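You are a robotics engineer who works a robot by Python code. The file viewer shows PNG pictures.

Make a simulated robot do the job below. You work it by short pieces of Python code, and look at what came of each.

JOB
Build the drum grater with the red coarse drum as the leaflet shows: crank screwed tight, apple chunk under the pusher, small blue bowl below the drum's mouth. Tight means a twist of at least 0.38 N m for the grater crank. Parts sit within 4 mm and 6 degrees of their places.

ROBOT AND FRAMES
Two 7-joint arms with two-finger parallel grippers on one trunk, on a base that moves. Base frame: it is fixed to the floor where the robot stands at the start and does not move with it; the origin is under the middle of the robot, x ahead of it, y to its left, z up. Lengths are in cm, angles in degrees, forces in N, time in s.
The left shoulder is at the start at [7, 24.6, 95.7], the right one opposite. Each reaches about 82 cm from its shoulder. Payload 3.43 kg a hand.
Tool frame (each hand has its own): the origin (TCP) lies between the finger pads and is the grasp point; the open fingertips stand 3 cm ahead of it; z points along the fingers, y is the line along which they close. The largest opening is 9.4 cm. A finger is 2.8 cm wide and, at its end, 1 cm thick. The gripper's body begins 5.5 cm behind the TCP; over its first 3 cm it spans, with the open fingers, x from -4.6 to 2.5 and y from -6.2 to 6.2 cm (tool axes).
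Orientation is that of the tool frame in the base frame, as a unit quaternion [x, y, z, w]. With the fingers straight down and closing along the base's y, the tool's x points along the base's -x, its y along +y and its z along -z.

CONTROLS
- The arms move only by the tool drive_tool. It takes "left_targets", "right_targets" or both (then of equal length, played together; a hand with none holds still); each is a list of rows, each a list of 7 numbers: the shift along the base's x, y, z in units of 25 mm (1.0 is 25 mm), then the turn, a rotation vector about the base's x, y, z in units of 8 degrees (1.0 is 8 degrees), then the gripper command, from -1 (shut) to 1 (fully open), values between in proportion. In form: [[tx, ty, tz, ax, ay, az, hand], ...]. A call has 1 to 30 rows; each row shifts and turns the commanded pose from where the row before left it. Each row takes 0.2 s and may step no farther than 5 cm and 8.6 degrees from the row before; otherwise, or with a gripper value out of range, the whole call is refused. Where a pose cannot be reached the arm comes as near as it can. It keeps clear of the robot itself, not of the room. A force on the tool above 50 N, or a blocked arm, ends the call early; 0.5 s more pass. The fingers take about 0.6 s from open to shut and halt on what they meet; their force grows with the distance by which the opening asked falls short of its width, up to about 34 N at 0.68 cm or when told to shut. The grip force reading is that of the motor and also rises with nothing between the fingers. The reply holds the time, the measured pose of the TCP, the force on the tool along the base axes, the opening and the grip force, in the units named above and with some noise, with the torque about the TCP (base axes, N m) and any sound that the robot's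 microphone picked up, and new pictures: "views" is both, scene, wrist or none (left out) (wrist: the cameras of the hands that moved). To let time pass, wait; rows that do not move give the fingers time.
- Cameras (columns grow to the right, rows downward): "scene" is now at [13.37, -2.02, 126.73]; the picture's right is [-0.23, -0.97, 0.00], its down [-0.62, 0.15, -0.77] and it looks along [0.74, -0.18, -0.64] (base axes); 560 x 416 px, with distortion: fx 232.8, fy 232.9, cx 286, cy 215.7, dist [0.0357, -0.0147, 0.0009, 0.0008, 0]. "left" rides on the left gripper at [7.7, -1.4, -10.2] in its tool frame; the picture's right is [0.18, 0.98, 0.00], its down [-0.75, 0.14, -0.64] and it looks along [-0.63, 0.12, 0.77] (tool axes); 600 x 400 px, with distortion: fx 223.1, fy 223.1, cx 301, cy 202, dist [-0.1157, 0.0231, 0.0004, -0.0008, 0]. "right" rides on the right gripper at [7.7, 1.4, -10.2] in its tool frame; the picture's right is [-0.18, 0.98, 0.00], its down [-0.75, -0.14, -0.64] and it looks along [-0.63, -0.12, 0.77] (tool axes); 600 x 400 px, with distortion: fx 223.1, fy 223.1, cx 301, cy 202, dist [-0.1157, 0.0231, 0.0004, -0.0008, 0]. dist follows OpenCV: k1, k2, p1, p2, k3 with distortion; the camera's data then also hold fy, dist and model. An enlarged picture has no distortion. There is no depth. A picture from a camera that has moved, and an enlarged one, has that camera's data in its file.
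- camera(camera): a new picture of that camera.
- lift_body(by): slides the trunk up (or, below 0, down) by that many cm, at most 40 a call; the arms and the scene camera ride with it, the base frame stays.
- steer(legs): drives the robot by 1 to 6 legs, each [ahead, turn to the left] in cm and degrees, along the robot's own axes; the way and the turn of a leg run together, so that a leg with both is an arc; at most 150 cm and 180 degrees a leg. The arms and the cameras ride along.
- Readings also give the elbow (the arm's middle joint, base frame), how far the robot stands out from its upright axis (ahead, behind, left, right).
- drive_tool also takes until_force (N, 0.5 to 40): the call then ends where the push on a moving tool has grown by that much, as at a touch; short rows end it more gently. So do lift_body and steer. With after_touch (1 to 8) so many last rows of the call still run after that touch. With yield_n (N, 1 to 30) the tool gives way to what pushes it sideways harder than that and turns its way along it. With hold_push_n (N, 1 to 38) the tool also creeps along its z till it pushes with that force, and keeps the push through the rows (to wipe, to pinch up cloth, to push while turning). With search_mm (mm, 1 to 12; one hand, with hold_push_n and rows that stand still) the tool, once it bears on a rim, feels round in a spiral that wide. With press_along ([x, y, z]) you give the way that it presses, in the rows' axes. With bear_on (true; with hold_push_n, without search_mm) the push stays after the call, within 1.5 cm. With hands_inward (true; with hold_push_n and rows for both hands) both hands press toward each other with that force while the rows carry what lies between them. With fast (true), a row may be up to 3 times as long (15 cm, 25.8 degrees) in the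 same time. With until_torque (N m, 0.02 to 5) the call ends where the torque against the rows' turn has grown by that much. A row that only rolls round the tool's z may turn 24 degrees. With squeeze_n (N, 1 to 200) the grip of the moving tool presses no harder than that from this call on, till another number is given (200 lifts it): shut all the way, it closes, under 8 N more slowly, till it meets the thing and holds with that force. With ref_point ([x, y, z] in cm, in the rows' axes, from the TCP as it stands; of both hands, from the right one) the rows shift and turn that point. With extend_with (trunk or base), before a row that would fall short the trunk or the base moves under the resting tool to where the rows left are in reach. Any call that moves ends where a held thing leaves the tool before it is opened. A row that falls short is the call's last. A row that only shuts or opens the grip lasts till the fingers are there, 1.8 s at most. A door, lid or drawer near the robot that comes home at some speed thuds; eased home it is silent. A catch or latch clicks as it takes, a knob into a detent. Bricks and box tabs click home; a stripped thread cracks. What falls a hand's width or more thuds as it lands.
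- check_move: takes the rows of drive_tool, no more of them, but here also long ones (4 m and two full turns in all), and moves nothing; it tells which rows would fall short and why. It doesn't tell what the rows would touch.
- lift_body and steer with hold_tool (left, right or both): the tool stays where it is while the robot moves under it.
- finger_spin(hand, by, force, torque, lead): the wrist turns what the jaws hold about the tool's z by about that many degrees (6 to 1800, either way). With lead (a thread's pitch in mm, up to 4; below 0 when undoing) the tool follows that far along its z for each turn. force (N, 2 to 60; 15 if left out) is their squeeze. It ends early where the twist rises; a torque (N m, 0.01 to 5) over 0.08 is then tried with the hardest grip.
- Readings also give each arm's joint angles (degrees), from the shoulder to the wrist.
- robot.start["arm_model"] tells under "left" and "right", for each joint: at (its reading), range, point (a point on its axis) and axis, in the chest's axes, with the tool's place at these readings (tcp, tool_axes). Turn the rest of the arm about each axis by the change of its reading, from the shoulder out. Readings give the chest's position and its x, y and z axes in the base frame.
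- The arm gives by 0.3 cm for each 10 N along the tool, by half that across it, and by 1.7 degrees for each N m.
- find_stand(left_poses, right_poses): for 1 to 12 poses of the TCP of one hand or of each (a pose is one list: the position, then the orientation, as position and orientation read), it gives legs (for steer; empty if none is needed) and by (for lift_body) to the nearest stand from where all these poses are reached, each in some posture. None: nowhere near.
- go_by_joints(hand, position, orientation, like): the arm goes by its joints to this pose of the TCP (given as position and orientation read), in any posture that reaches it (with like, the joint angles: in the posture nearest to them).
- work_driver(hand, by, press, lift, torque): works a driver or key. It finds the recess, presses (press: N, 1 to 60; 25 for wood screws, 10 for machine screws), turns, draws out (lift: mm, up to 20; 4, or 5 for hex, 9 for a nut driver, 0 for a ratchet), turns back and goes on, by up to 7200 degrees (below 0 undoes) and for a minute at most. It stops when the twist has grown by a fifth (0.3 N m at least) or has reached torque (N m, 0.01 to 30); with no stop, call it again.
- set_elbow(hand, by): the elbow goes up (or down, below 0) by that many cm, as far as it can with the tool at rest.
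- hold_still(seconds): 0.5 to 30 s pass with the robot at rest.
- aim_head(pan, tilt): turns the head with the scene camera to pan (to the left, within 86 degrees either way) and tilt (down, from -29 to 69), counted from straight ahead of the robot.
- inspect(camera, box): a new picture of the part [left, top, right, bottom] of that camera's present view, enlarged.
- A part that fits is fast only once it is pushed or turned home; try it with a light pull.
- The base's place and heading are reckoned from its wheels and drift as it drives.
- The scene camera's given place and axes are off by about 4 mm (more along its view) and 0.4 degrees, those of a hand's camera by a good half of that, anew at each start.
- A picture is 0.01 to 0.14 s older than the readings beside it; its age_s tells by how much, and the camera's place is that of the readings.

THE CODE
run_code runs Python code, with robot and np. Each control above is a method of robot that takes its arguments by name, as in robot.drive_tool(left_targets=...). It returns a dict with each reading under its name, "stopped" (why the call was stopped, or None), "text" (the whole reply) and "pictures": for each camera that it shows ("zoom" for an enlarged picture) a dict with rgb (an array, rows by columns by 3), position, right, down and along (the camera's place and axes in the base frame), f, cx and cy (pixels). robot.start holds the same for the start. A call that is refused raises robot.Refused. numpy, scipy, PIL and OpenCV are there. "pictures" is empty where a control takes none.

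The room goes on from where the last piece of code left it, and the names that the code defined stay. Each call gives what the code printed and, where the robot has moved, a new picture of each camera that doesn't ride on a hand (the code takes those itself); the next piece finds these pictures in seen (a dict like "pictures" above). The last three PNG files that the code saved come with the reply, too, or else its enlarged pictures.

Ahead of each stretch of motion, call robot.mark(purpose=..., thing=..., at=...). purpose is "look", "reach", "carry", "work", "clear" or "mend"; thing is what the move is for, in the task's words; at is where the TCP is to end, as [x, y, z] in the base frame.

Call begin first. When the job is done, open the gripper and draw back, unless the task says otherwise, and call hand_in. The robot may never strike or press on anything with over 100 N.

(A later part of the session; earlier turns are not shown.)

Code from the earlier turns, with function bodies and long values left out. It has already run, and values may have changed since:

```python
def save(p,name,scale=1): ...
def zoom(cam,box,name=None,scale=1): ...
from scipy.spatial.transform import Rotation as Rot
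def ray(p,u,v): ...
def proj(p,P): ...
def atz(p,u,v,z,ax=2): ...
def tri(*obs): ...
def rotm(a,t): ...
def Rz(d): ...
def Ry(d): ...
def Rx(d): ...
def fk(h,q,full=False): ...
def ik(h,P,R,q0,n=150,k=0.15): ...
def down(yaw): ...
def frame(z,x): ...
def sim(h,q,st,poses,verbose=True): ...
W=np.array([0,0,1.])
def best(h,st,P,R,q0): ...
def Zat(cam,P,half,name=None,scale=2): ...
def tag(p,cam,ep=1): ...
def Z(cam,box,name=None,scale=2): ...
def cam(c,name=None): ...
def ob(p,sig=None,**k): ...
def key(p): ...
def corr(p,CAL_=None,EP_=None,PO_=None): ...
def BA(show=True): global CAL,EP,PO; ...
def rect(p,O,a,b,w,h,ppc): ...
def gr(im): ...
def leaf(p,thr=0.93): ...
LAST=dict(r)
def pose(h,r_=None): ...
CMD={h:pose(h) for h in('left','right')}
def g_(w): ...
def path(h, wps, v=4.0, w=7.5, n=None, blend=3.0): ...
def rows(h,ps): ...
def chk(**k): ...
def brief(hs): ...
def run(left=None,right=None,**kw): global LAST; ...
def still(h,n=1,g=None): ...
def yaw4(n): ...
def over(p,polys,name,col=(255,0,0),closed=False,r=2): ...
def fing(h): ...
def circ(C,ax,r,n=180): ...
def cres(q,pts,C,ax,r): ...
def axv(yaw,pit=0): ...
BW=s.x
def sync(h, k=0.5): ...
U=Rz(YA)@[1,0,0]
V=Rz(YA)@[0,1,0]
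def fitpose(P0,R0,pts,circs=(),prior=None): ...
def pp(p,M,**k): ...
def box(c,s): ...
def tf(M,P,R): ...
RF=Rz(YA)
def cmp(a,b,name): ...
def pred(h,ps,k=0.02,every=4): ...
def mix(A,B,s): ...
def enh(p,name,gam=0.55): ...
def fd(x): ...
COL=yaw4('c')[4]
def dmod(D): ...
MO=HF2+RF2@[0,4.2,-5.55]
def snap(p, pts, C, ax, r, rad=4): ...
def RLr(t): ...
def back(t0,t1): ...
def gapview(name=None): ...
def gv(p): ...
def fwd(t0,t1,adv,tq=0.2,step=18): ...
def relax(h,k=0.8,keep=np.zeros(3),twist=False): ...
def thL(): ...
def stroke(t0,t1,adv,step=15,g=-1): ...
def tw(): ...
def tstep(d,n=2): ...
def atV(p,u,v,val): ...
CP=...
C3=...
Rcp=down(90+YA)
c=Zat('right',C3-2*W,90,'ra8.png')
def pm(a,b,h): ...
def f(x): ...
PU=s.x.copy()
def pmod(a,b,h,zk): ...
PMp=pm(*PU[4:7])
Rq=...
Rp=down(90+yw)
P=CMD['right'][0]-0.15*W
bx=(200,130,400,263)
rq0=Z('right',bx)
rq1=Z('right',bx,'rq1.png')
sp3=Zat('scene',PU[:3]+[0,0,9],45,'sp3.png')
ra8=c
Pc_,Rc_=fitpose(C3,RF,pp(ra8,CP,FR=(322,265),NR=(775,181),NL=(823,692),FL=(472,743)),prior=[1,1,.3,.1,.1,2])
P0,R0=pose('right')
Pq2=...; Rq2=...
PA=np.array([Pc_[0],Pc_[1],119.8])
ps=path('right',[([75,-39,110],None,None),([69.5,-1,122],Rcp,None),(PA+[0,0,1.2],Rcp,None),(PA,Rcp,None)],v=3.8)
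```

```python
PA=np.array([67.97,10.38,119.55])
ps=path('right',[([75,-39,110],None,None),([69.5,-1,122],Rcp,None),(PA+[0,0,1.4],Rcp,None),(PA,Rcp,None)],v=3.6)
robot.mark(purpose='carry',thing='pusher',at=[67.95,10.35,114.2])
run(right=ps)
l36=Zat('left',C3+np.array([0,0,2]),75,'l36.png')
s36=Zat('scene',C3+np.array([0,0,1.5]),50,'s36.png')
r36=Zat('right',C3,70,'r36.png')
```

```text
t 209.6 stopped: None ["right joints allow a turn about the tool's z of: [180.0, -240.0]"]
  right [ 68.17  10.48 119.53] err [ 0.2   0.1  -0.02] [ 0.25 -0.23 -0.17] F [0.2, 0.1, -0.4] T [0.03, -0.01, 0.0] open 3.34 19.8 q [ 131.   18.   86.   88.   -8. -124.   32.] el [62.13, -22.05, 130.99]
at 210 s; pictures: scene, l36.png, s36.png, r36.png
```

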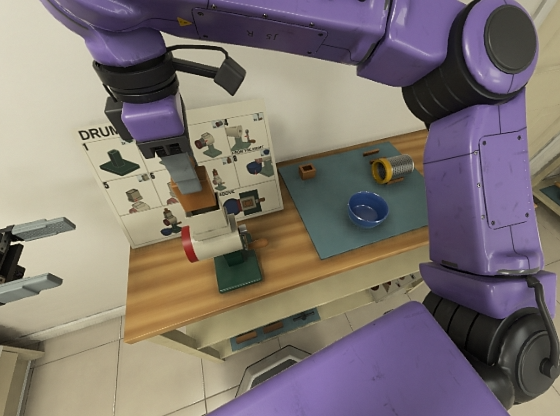

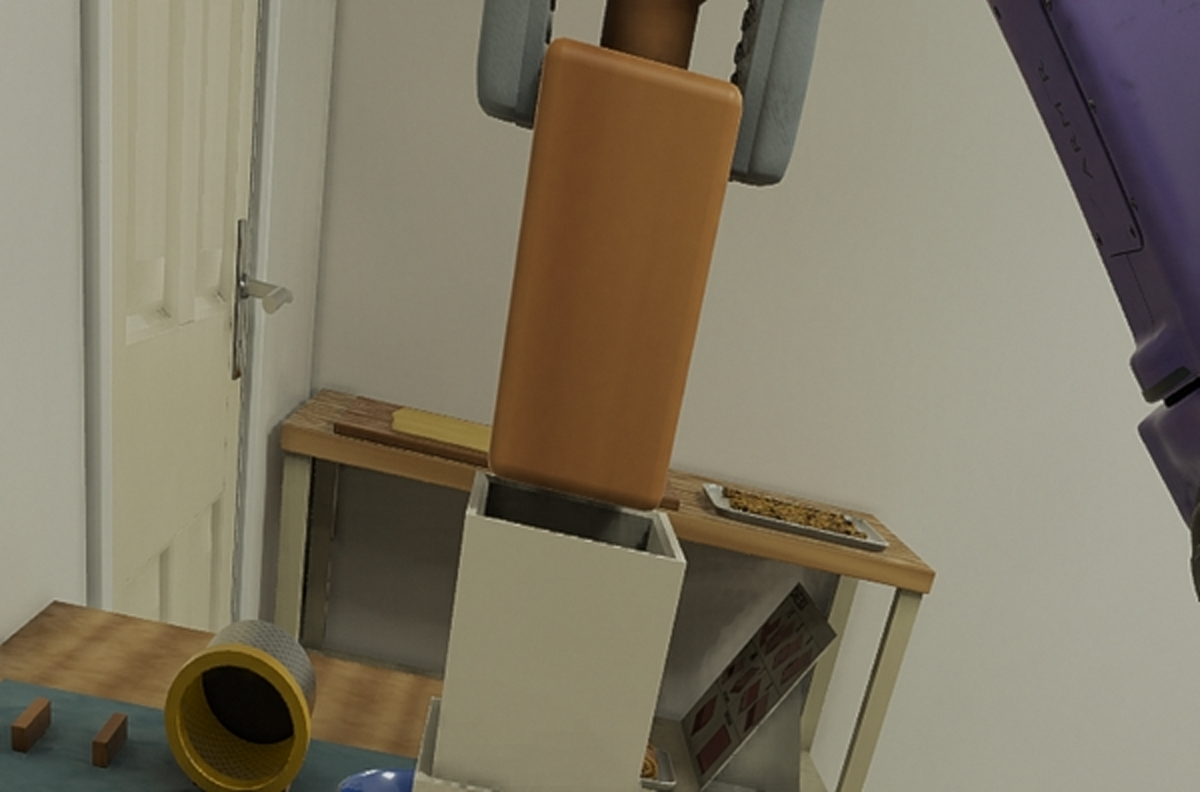

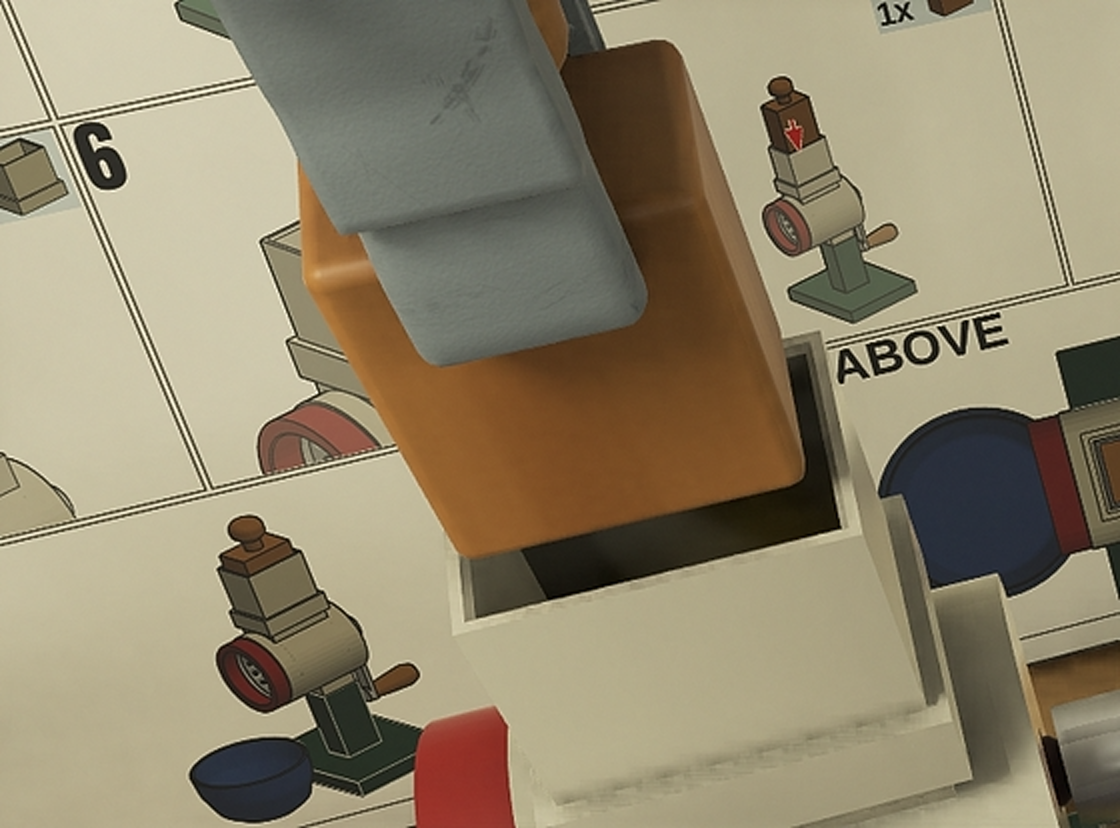

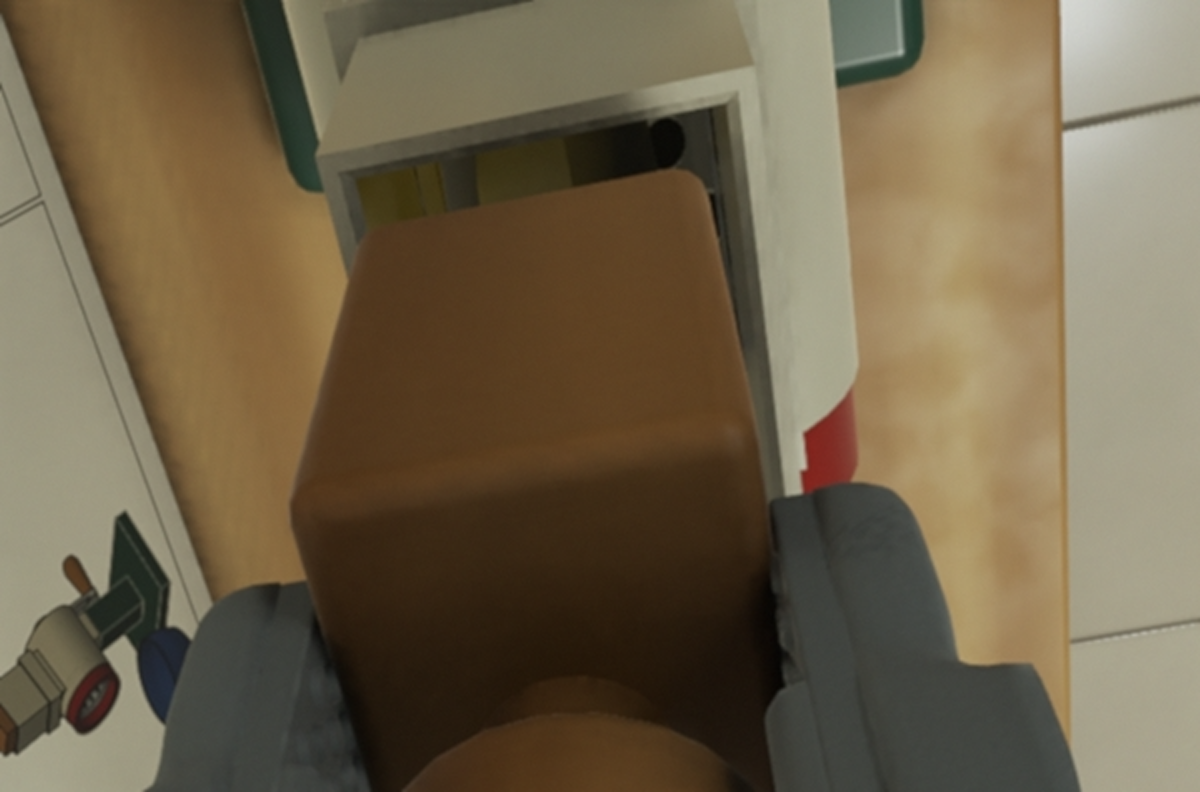

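```python
Pc2,Rc2=fitpose(C3,RF,pp(l36,CP,FL=(467,512),NL=(686,561),FR=(477,469),NR=(666,511))+pp(s36,CP,NL=(453,635),NR=(862,537),FR=(820,331))+pp(r36,CP,FR=(316,153),NR=(753,66)),prior=[1,1,1,.1,.1,2])
Pq3,Rq3=fitpose(C3+0.7*W,RF,pp(l36,PMp,bFL=(487,472),bNL=(662,511),tFL=(548,35),tNL=(745,85))+pp(s36,PMp,bNL=(462,562),bNR=(806,482),tNL=(305,278),tNR=(700,198),tFR=(676,37))+pp(r36,PMp,bFR=(370,226),bNR=(700,164),tFR=(287,510),tNR=(748,420)))
print(Pc2,np.degrees(Rot.from_matrix(Rc2).as_rotvec()));print(Pq3,np.degrees(Rot.from_matrix(Rq3).as_rotvec()));print('pusher - chute UVW',RF.T@(Pq3-Pc2))
```

```text
fit rms 3.09 max 9.4
fit rms 2.82 max 6.8
[ 67.74  10.44 110.92] [0.04 0.01 4.8 ]
[ 67.93  10.54 111.61] [0.39 0.27 5.6 ]
pusher - chute UVW [0.2  0.09 0.69]
at 210 s; pictures: none, as the robot has not moved
```

```python
P1=CMD['right'][0]-0.16*U-0.08*V;R1=Rz(-0.6)@Rcp
Pe=np.array([P1[0],P1[1],114.15])
robot.mark(purpose='carry',thing='pusher',at=[float(x) for x in Pe])
ps=path('right',[(P1-0.25*W,R1,None),(Pe,None,None)],v=0.45,blend=0.1)
r=run(right=ps,until_force=4)
l37=Zat('left',C3+np.array([0,0,1]),60,'l37.png')
s37=Zat('scene',C3+np.array([0,0,0]),50,'s37.png')
r37=Zat('right',C3,90,'r37.png')
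```

```text
t 212.9 stopped: None ["right joints allow a turn about the tool's z of: [190.0, -250.0]"]
  right [ 67.85  10.37 114.19] err [0.03 0.08 0.04] [-0.32 -0.01 -0.05] F [-0.2, -0.5, -0.4] T [-0.01, -0.01, -0.01] open 3.34 20.1 q [ 126.   20.   86.   96.  -17. -117.   32.] el [63.58, -22.86, 128.81]
at 213 s; pictures: scene, l37.png, s37.png, r37.png
```

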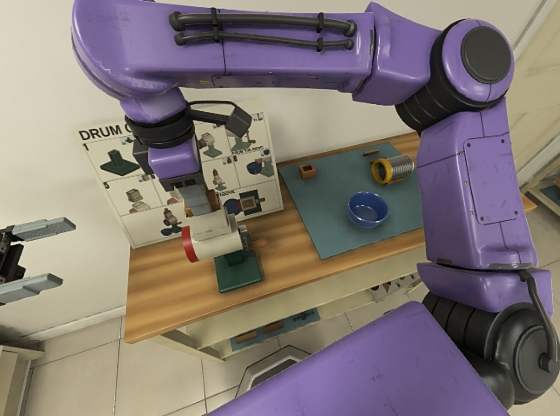

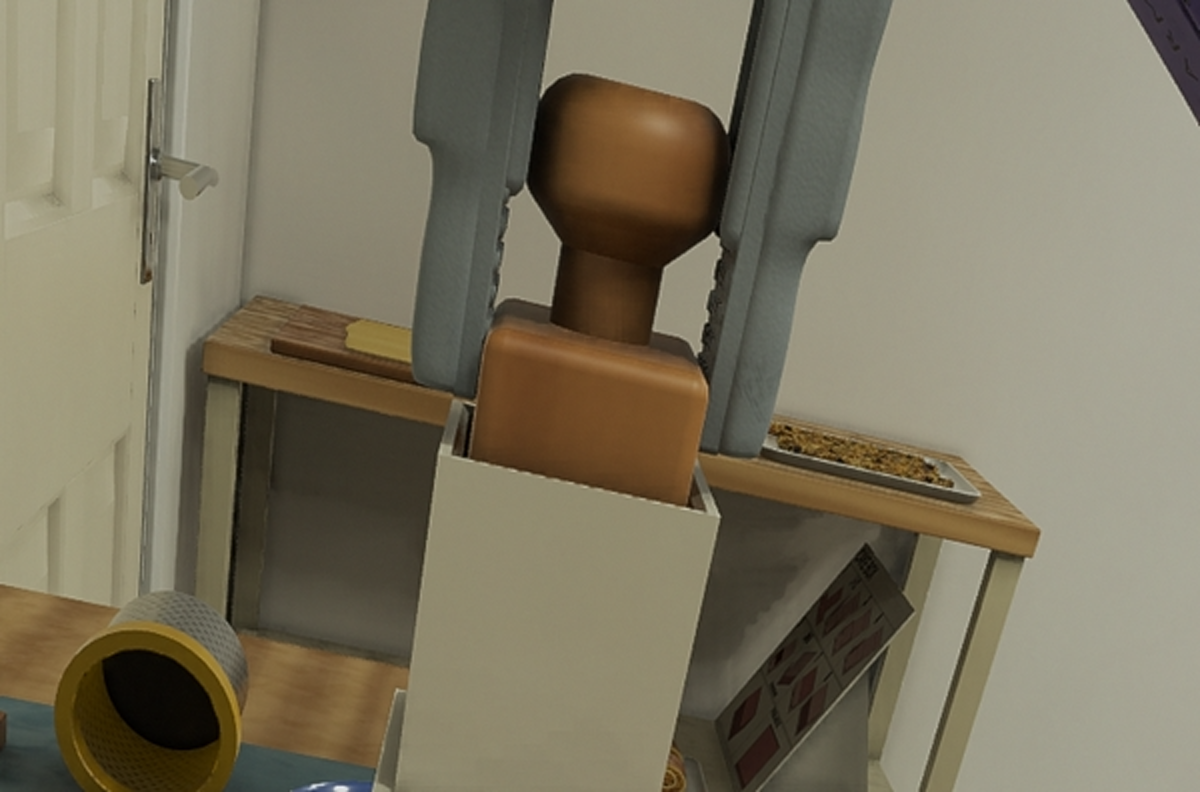

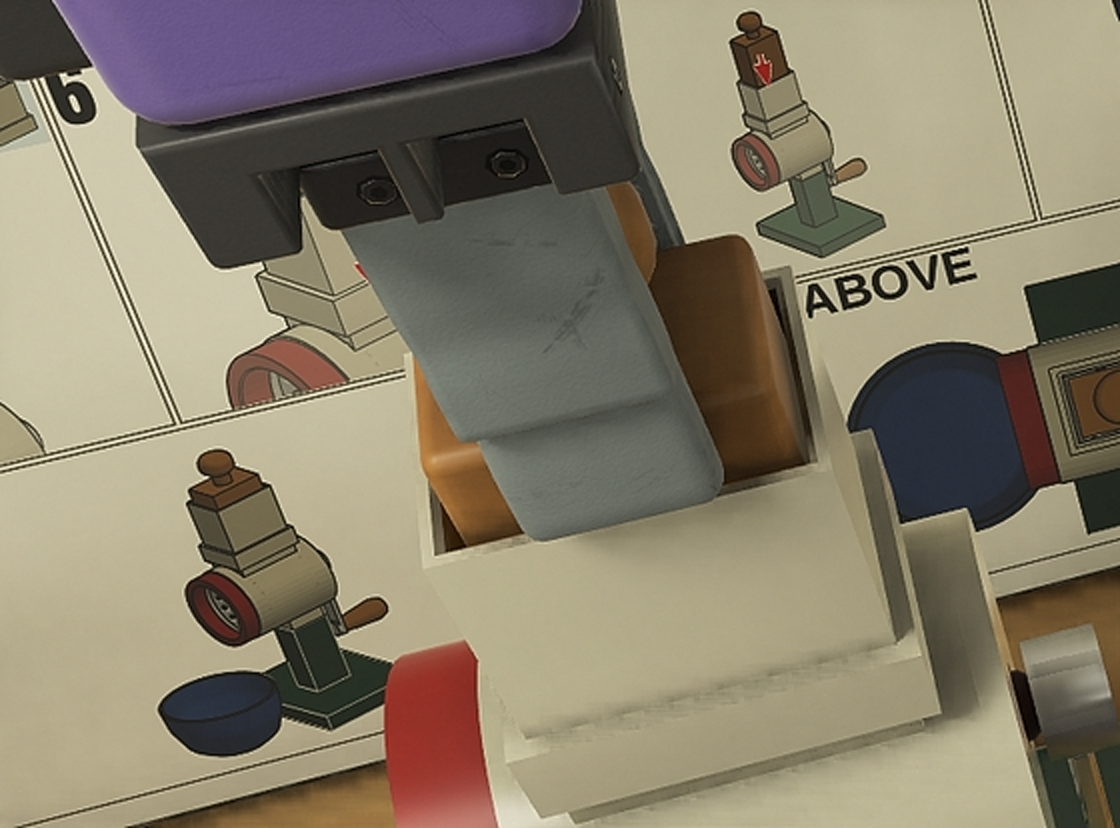

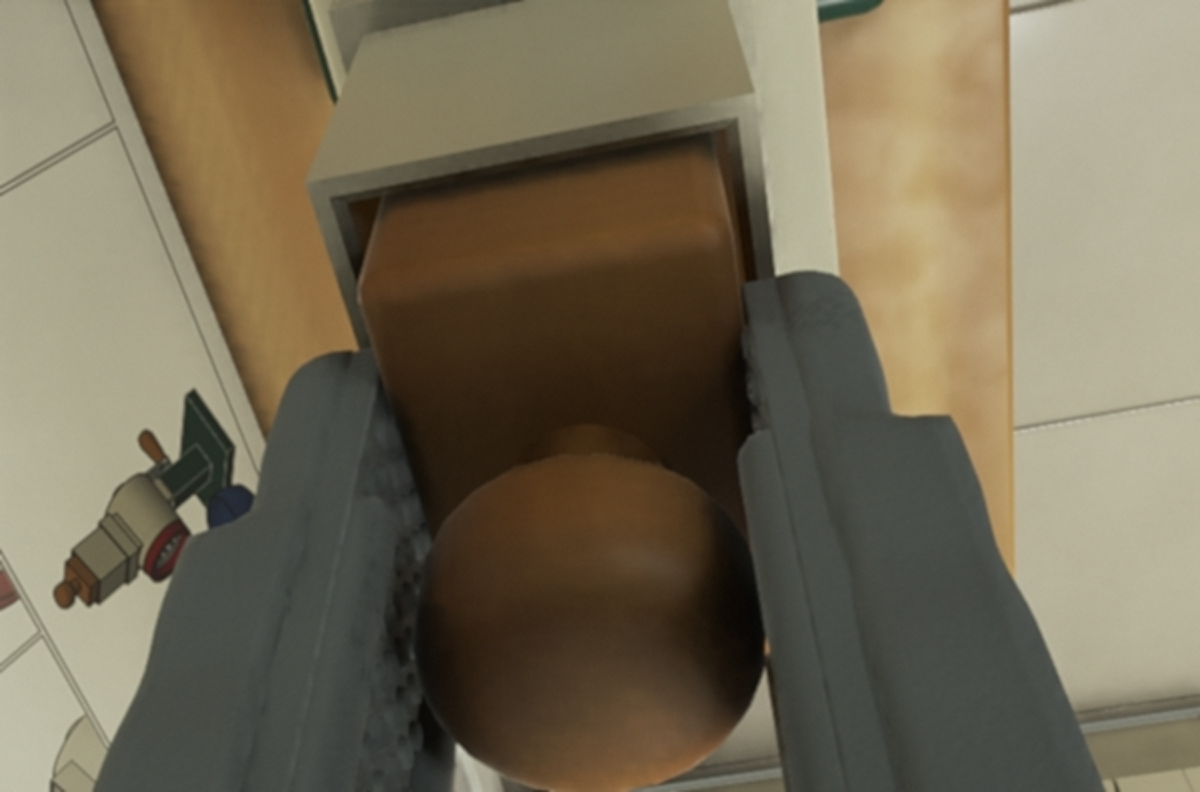

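```python
r=run(right=path('right',[(CMD['right'][0]-0.22*W,None,None)],v=0.2,n=2),until_force=3)
robot.mark(purpose='clear',thing='pusher',at=[float(x) for x in CMD['right'][0]])
r=run(right=still('right',2,g_(5.5)))
l38=Zat('left',C3+np.array([0,0,1]),60,'l38.png')
r38=Zat('right',C3,90,'r38.png')
lf=Z('scene',(150,205,190,243),'lf.png')
```

```text
t 213.6 stopped: None ["right joints allow a turn about the tool's z of: [190.0, -250.0]"]
  right [ 67.9   10.4  114.12] err [0.08 0.11 0.19] [-0.32 -0.01 -0.05] F [0.0, -0.6, -0.3] T [-0.01, 0.0, -0.05] open 3.34 19.7 q [ 126.   20.   86.   96.  -17. -117.   32.] el [63.7, -22.55, 129.14]
t 214.4 stopped: None ["right joints allow a turn about the tool's z of: [190.0, -250.0]"]
  right [ 67.89  10.37 114.07] err [0.07 0.08 0.14] [ 0.01 -0.16 -0.05] F [-0.3, -0.3, -0.6] T [-0.04, -0.01, -0.02] open 5.5 0.0 q [ 126.   20.   86.   96.  -17. -116.   32.] el [63.9, -22.67, 128.79]
at 214 s; pictures: scene, l38.png, r38.png, lf.png
```

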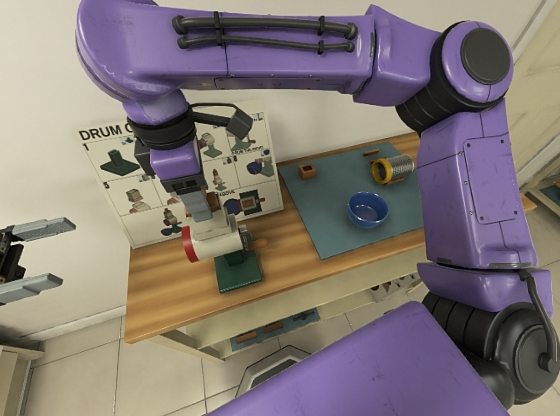

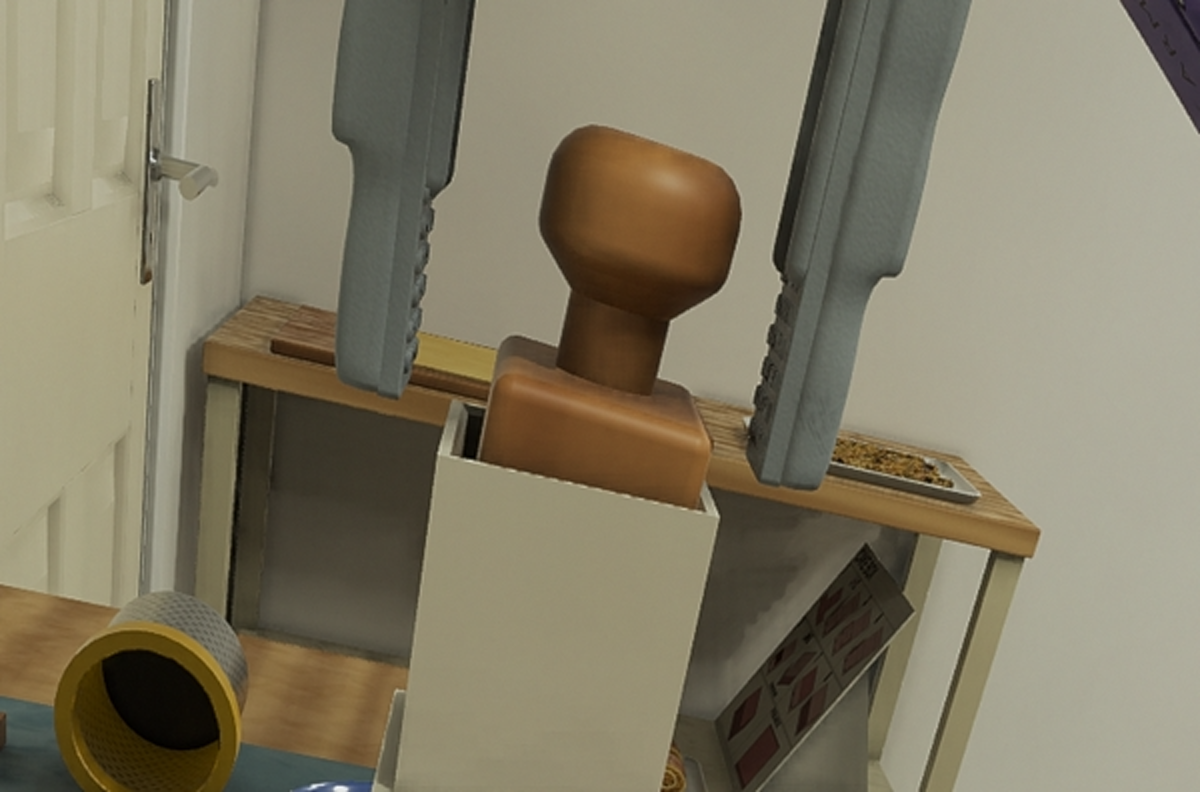

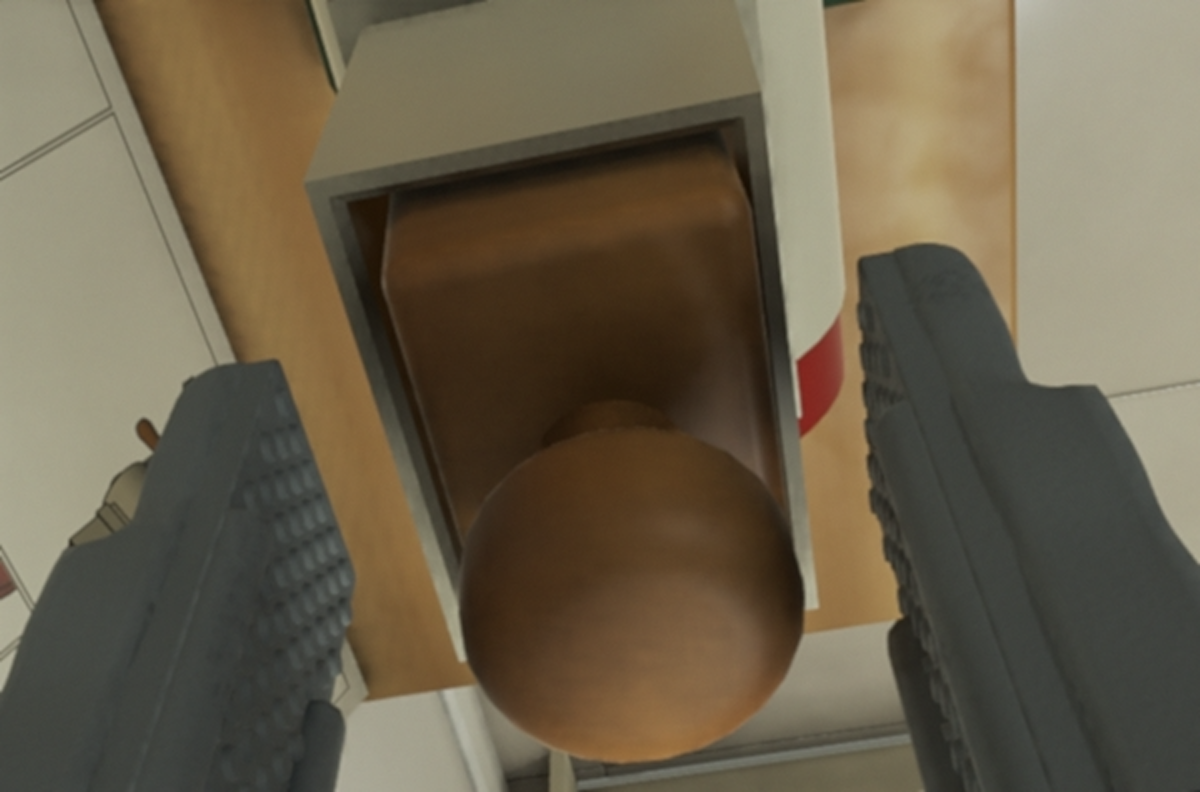

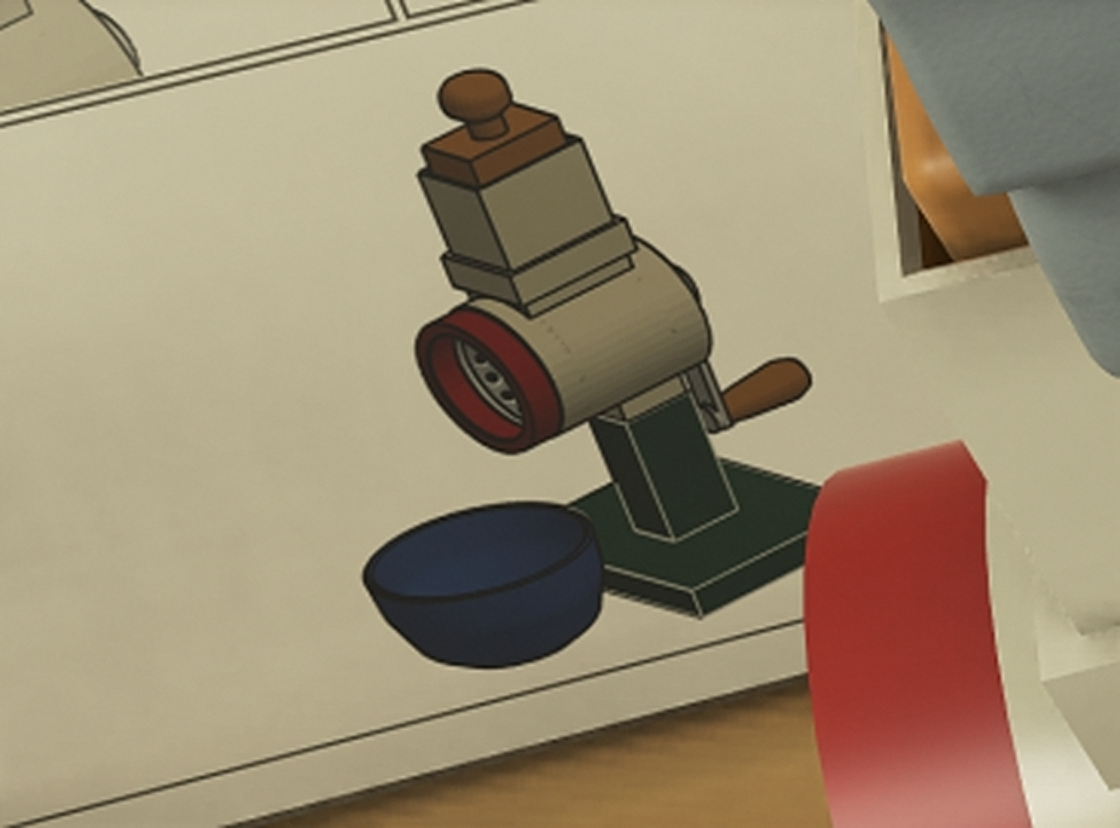

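```python
sb=Zat('scene',[72.6,-28.45,90.5],32,'sb.png')
over(sb,[circ(BW[:3],W,5.3),circ([72.7,-28.45,92.55],W,5.3)],'o1.png')
def bgrip(C,az,tilt=10,depth=2.4,Rr=5.15):
    # C: rim centre. returns TCP pose for a pinch on the rim at azimuth az
    n=np.array([np.cos(np.radians(az)),np.sin(np.radians(az)),0])
    R=rotm(np.cross(W,n),np.radians(tilt))@down(az-90)
    return np.array(C)+Rr*n+R[:,2]*(depth-3.03),R
def seg(a,b,n=12): return a+(b-a)*np.linspace(0,1,n)[:,None]
GP=np.vstack([seg(C3-6*W+du*U+dv*V,C3+1.3*W+du*U+dv*V) for du in(-2.5,2.5) for dv in(-3.4,0,3.4)]+[circ(C3+3.5*W,W,1.7,12)]+[circ(MO+t*V,V,3.95,24) for t in (1.6,-2,-6,-9)])
def sim(ps,q,C,RC,k=0.02,every=3):
    for i,(P,R,g) in enumerate(ps):
        q,e,m,el=ik('right',RC.T@(P-C),RC.T@R,q,n=20,k=k)
        pts=fk('right',q,True)[2]@RC.T+C
        d=np.linalg.norm(seg(pts[4],pts[5])[:,None]-GP[None],axis=2).min()
        cm=P+R@np.array([7.7,1.4,-11.2]);dc=np.linalg.norm(GP-cm,axis=1).min()
        loc=(GP-P)@R;db=np.linalg.norm(np.maximum(0,np.maximum(np.array([-4.6,-5,-13])-loc,loc-np.array([2.9,5,-5.5]))),axis=1).min()
        if i%every==every-1 or i==len(ps)-1: print(i,P,np.round(q),round(e,3),'el',np.round(pts[3]),'fore %.1f cam %.1f body %.1f'%(d,dc,db))
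    return q
C0=np.array(LAST['chest position']);RC0=np.array(LAST['chest axes']).T
BC=np.array([72.65,-28.45,92.6]);Pb,Rb=bgrip(BC,155)
ps=path('right',[(CMD['right'][0]+[0,-0.5,6],None,None),([68.5,-12,118],None,None),(Pb-7*Rb[:,2],Rb,g_(4)),(Pb,Rb,g_(4))])
chk(right=ps);qb=sim(ps,np.array(LAST['right_joint angles']),C0,RC0)
BT=COL+10.9*V;BT[2]=92.2
for back in (12,15):
    print('back',back)
    d=-back*RC0[:,0];sv=CMD['right'];CMD['right']=(Pb+d+2.7*W,Rb)
    Pt,Rt=bgrip(BT,150)
    ps=path('right',[(bgrip([58.5,0,95.2],155)[0],Rb,None),(bgrip([58,19,95.2],150)[0],Rt,None),(Pt+2*W+1.0*V,Rt,None),(Pt,Rt,None)]);CMD['right']=sv
    sim(ps,qb,C0+d,RC0,every=2)
```

```text
every row is in reach
2 [ 67.87   7.95 119.55] [ 133.   22.   84.   93.   -7. -123.   32.] 0.0 el [ 62. -24. 131.] fore 24.0 cam 18.5 body 10.6
5 [ 68.23  -3.3  118.77] [ 137.   43.   81.  108.   -5. -127.   29.] 0.0 el [ 59. -34. 129.] fore 26.3 cam 25.3 body 12.4
8 [ 68.29 -13.67 115.79] [ 140.   64.   76.  120.   -6. -134.   29.] 0.0 el [ 55. -42. 124.] fore 30.3 cam 31.9 body 18.3
11 [ 67.42 -20.66 106.71] [ 135.   86.   72.  137.  -25. -133.   36.] 0.0 el [ 49. -47. 115.] fore 30.0 cam 34.8 body 21.8
14 [ 67.28 -25.95  97.  ] [ 126.  105.   63.  144.  -55. -124.   29.] 0.007 el [ 42. -49. 109.] fore 31.8 cam 37.7 body 24.8
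16 [ 67.88 -26.23  93.22] [ 123.  106.   58.  143.  -66. -115.   23.] 0.0 el [ 42. -49. 108.] fore 31.6 cam 37.5 body 24.8
back 12
1 [ 55.81 -24.69  95.91] [ 123.   96.   63.  144.  -59. -117.   34.] 0.017 el [ 34. -51. 111.] fore 32.9 cam 39.2 body 26.4
3 [ 55.22 -16.98  95.88] [ 122.   76.   62.  144.  -58. -107.   47.] 0.001 el [ 42. -48. 117.] fore 26.2 cam 32.5 body 19.6
5 [54.62 -9.28 95.86] [120.  55.  65. 139. -57. -99.  57.] 0.0 el [ 49. -41. 121.] fore 20.4 cam 26.5 body 13.0
7 [54.03 -1.58 95.83] [118.  36.  69. 130. -55. -94.  64.] 0.0 el [ 53. -33. 123.] fore 16.2 cam 21.7 body 6.8
9 [53.68  6.14 95.82] [116.  20.  72. 117. -51. -93.  68.] 0.0 el [ 55. -24. 124.] fore 14.7 cam 18.7 body 5.1
11 [53.56 13.86 95.82] [114.   4.  73. 102. -48. -94.  69.] 0.0 el [ 54. -17. 124.] fore 14.0 cam 18.1 body 4.6
13 [54.26 20.91 95.73] [111.  -9.  74.  83. -44. -97.  68.] 0.0 el [ 53. -10. 122.] fore 13.3 cam 17.0 body 6.6
15 [60.76 22.78 94.82] [ 106.  -13.   73.   66.  -46. -100.   58.] 0.0 el [ 53.  -8. 119.] fore 8.5 cam 10.7 body 2.4
17 [62.64 22.2  92.82] [103. -12.  72.  64. -49. -98.  55.] 0.0 el [ 53.  -8. 118.] fore 6.6 cam 8.2 body 1.9
back 15
1 [ 53.23 -25.22  95.91] [ 123.   95.   62.  144.  -59. -116.   33.] 0.0 el [ 31. -51. 111.] fore 34.4 cam 40.7 body 27.9
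3 [ 53.38 -17.44  95.89] [ 122.   74.   62.  142.  -59. -106.   45.] 0.0 el [ 40. -48. 117.] fore 27.5 cam 33.9 body 20.8
5 [53.52 -9.65 95.86] [120.  54.  65. 135. -57. -98.  54.] 0.0 el [ 46. -41. 121.] fore 21.4 cam 27.5 body 13.8
7 [53.66 -1.86 95.83] [117.  36.  68. 125. -55. -94.  60.] 0.0 el [ 50. -33. 123.] fore 16.7 cam 22.1 body 7.2
9 [53.68  5.92 95.82] [115.  20.  71. 112. -52. -93.  63.] 0.0 el [ 52. -25. 124.] fore 14.8 cam 18.7 body 5.1
11 [53.56 13.71 95.82] [113.   4.  72.  97. -48. -94.  65.] 0.0 el [ 51. -17. 123.] fore 14.4 cam 18.1 body 4.6
13 [54.22 20.85 95.74] [110. -10.  73.  77. -44. -98.  63.] 0.0 el [ 50. -10. 121.] fore 14.0 cam 17.0 body 6.7
15 [60.74 22.78 94.83] [ 104.  -15.   73.   57.  -46. -101.   52.] 0.0 el [ 49.  -8. 118.] fore 9.3 cam 10.7 body 2.4
17 [62.64 22.2  92.82] [100. -15.  72.  54. -48. -99.  49.] 0.0 el [ 49.  -8. 117.] fore 7.4 cam 8.2 body 1.9
at 214 s; pictures: scene, sb.png, o1.png
```

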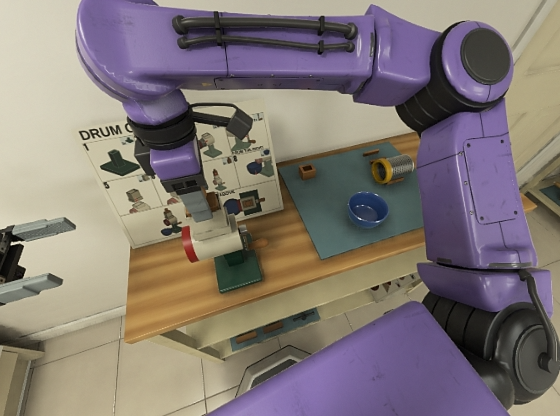

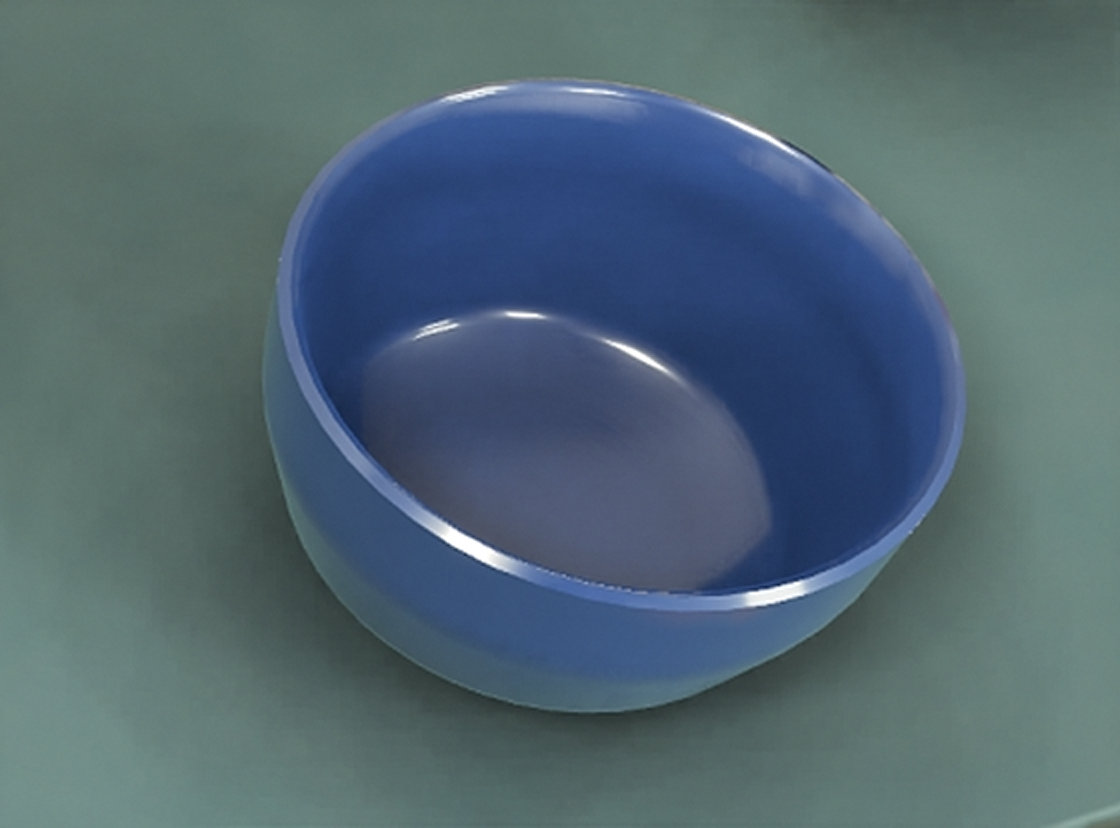

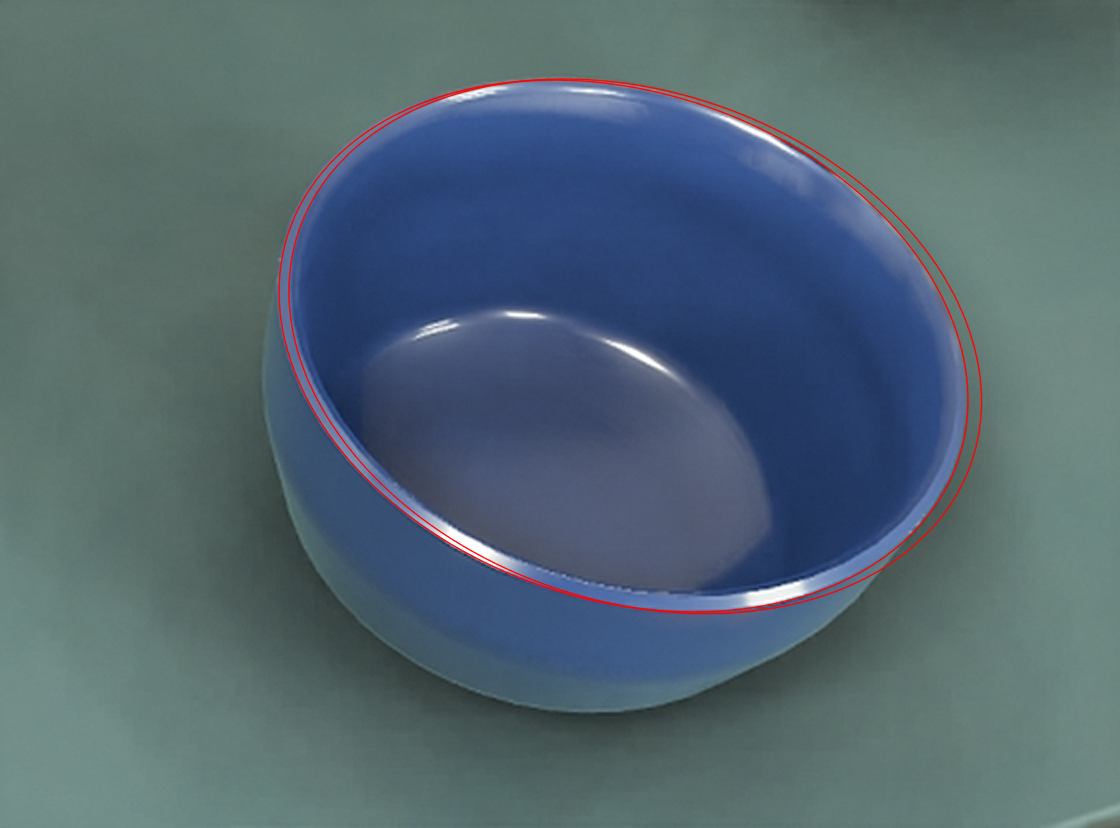

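```python
Pr=CMD['right'][0]+7.5*W
Pl=CMD['left'][0]+11*V+10*U
psr=path('right',[(Pr,None,None)],v=2.0);psl=path('left',[(Pl,None,None)],v=4.0)
n=max(len(psr),len(psl));psr+=psr[-1:]*(n-len(psr));psl+=psl[-1:]*(n-len(psl))
chk(left=psl,right=psr)
robot.mark(purpose='clear',thing='pusher',at=[float(x) for x in Pr-15*RC0[:,0]])
r=run(left=psl,right=psr)
sA=Zat('scene',COL+[0,0,3],75,'sA.png')
sA2=Zat('scene',[78,-30,88],85)
print(r['robot x, y, heading'])
```

```text
every row is in reach
t 216.1 stopped: None ["left joints allow a turn about the tool's z of: [290.0, -50.0]", "right joints allow a turn about the tool's z of: [180.0, -240.0]"]
  left [ 75.35  47.65 107.99] err [ 0.19  0.22 -0.17] [-0.06  0.17 -0.46] F [1.4, -0.7, 0.2] T [0.02, -0.01, 0.01] open 9.36 0.1 q [ 116.   46.   22.   54.   92. -139.  119.] el [45.99, 51.89, 119.25]
  right [ 67.97  10.2  121.34] err [ 0.15 -0.09 -0.09] [ 0.25 -0.07 -0.05] F [0.4, -0.2, -0.4] T [0.0, 0.0, 0.01] open 5.5 0.2 q [ 134.   17.   86.   86.   -4. -126.   33.] el [61.53, -21.68, 131.88]
[28.29, 3.07, 11.0]
at 216 s; pictures: scene, sA.png
```

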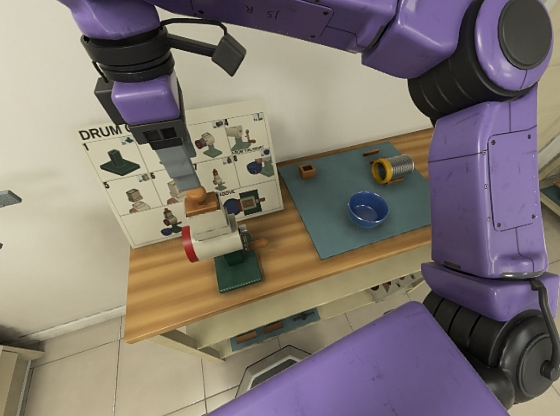

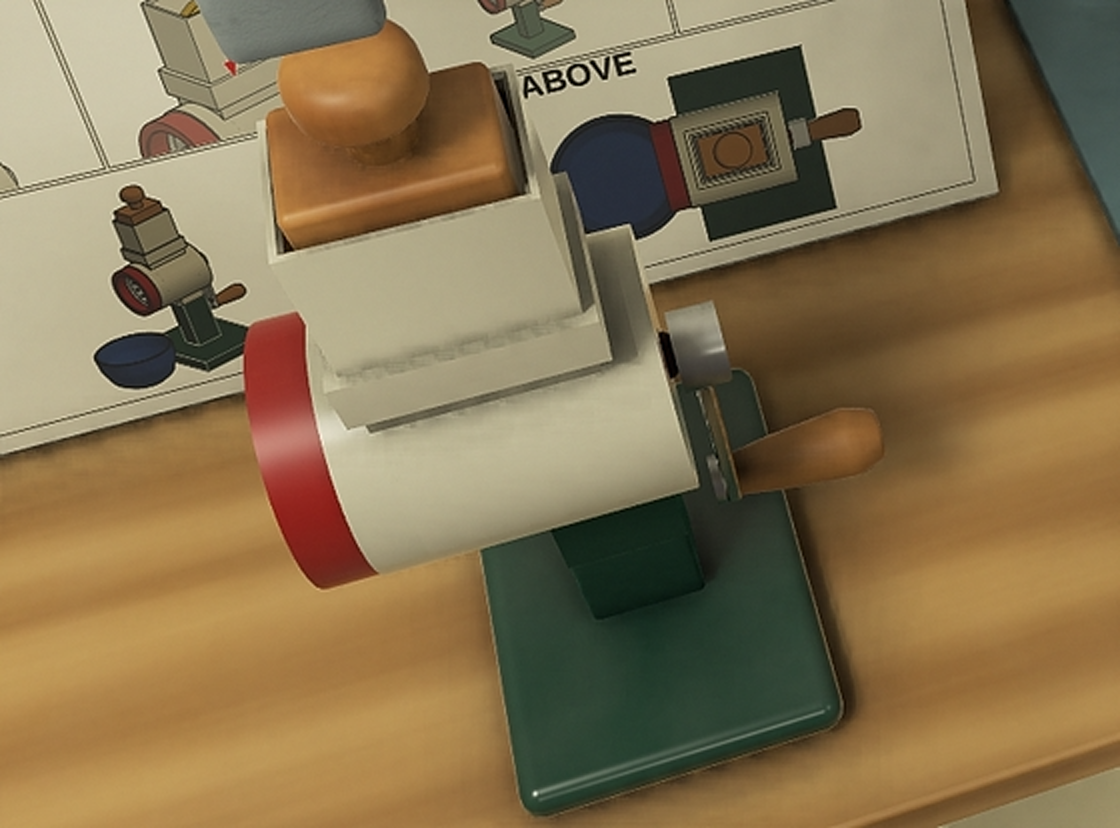

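```python
lfa=Z('scene',(216,182,276,227),'lfa.png')
lfb=Z('scene',(226,140,286,185),'lfb.png')
lA=Zat('left',COL+[0,3,6],130,'lA.png')
```

```text
at 216 s; pictures: lfa.png, lfb.png, lA.png
```

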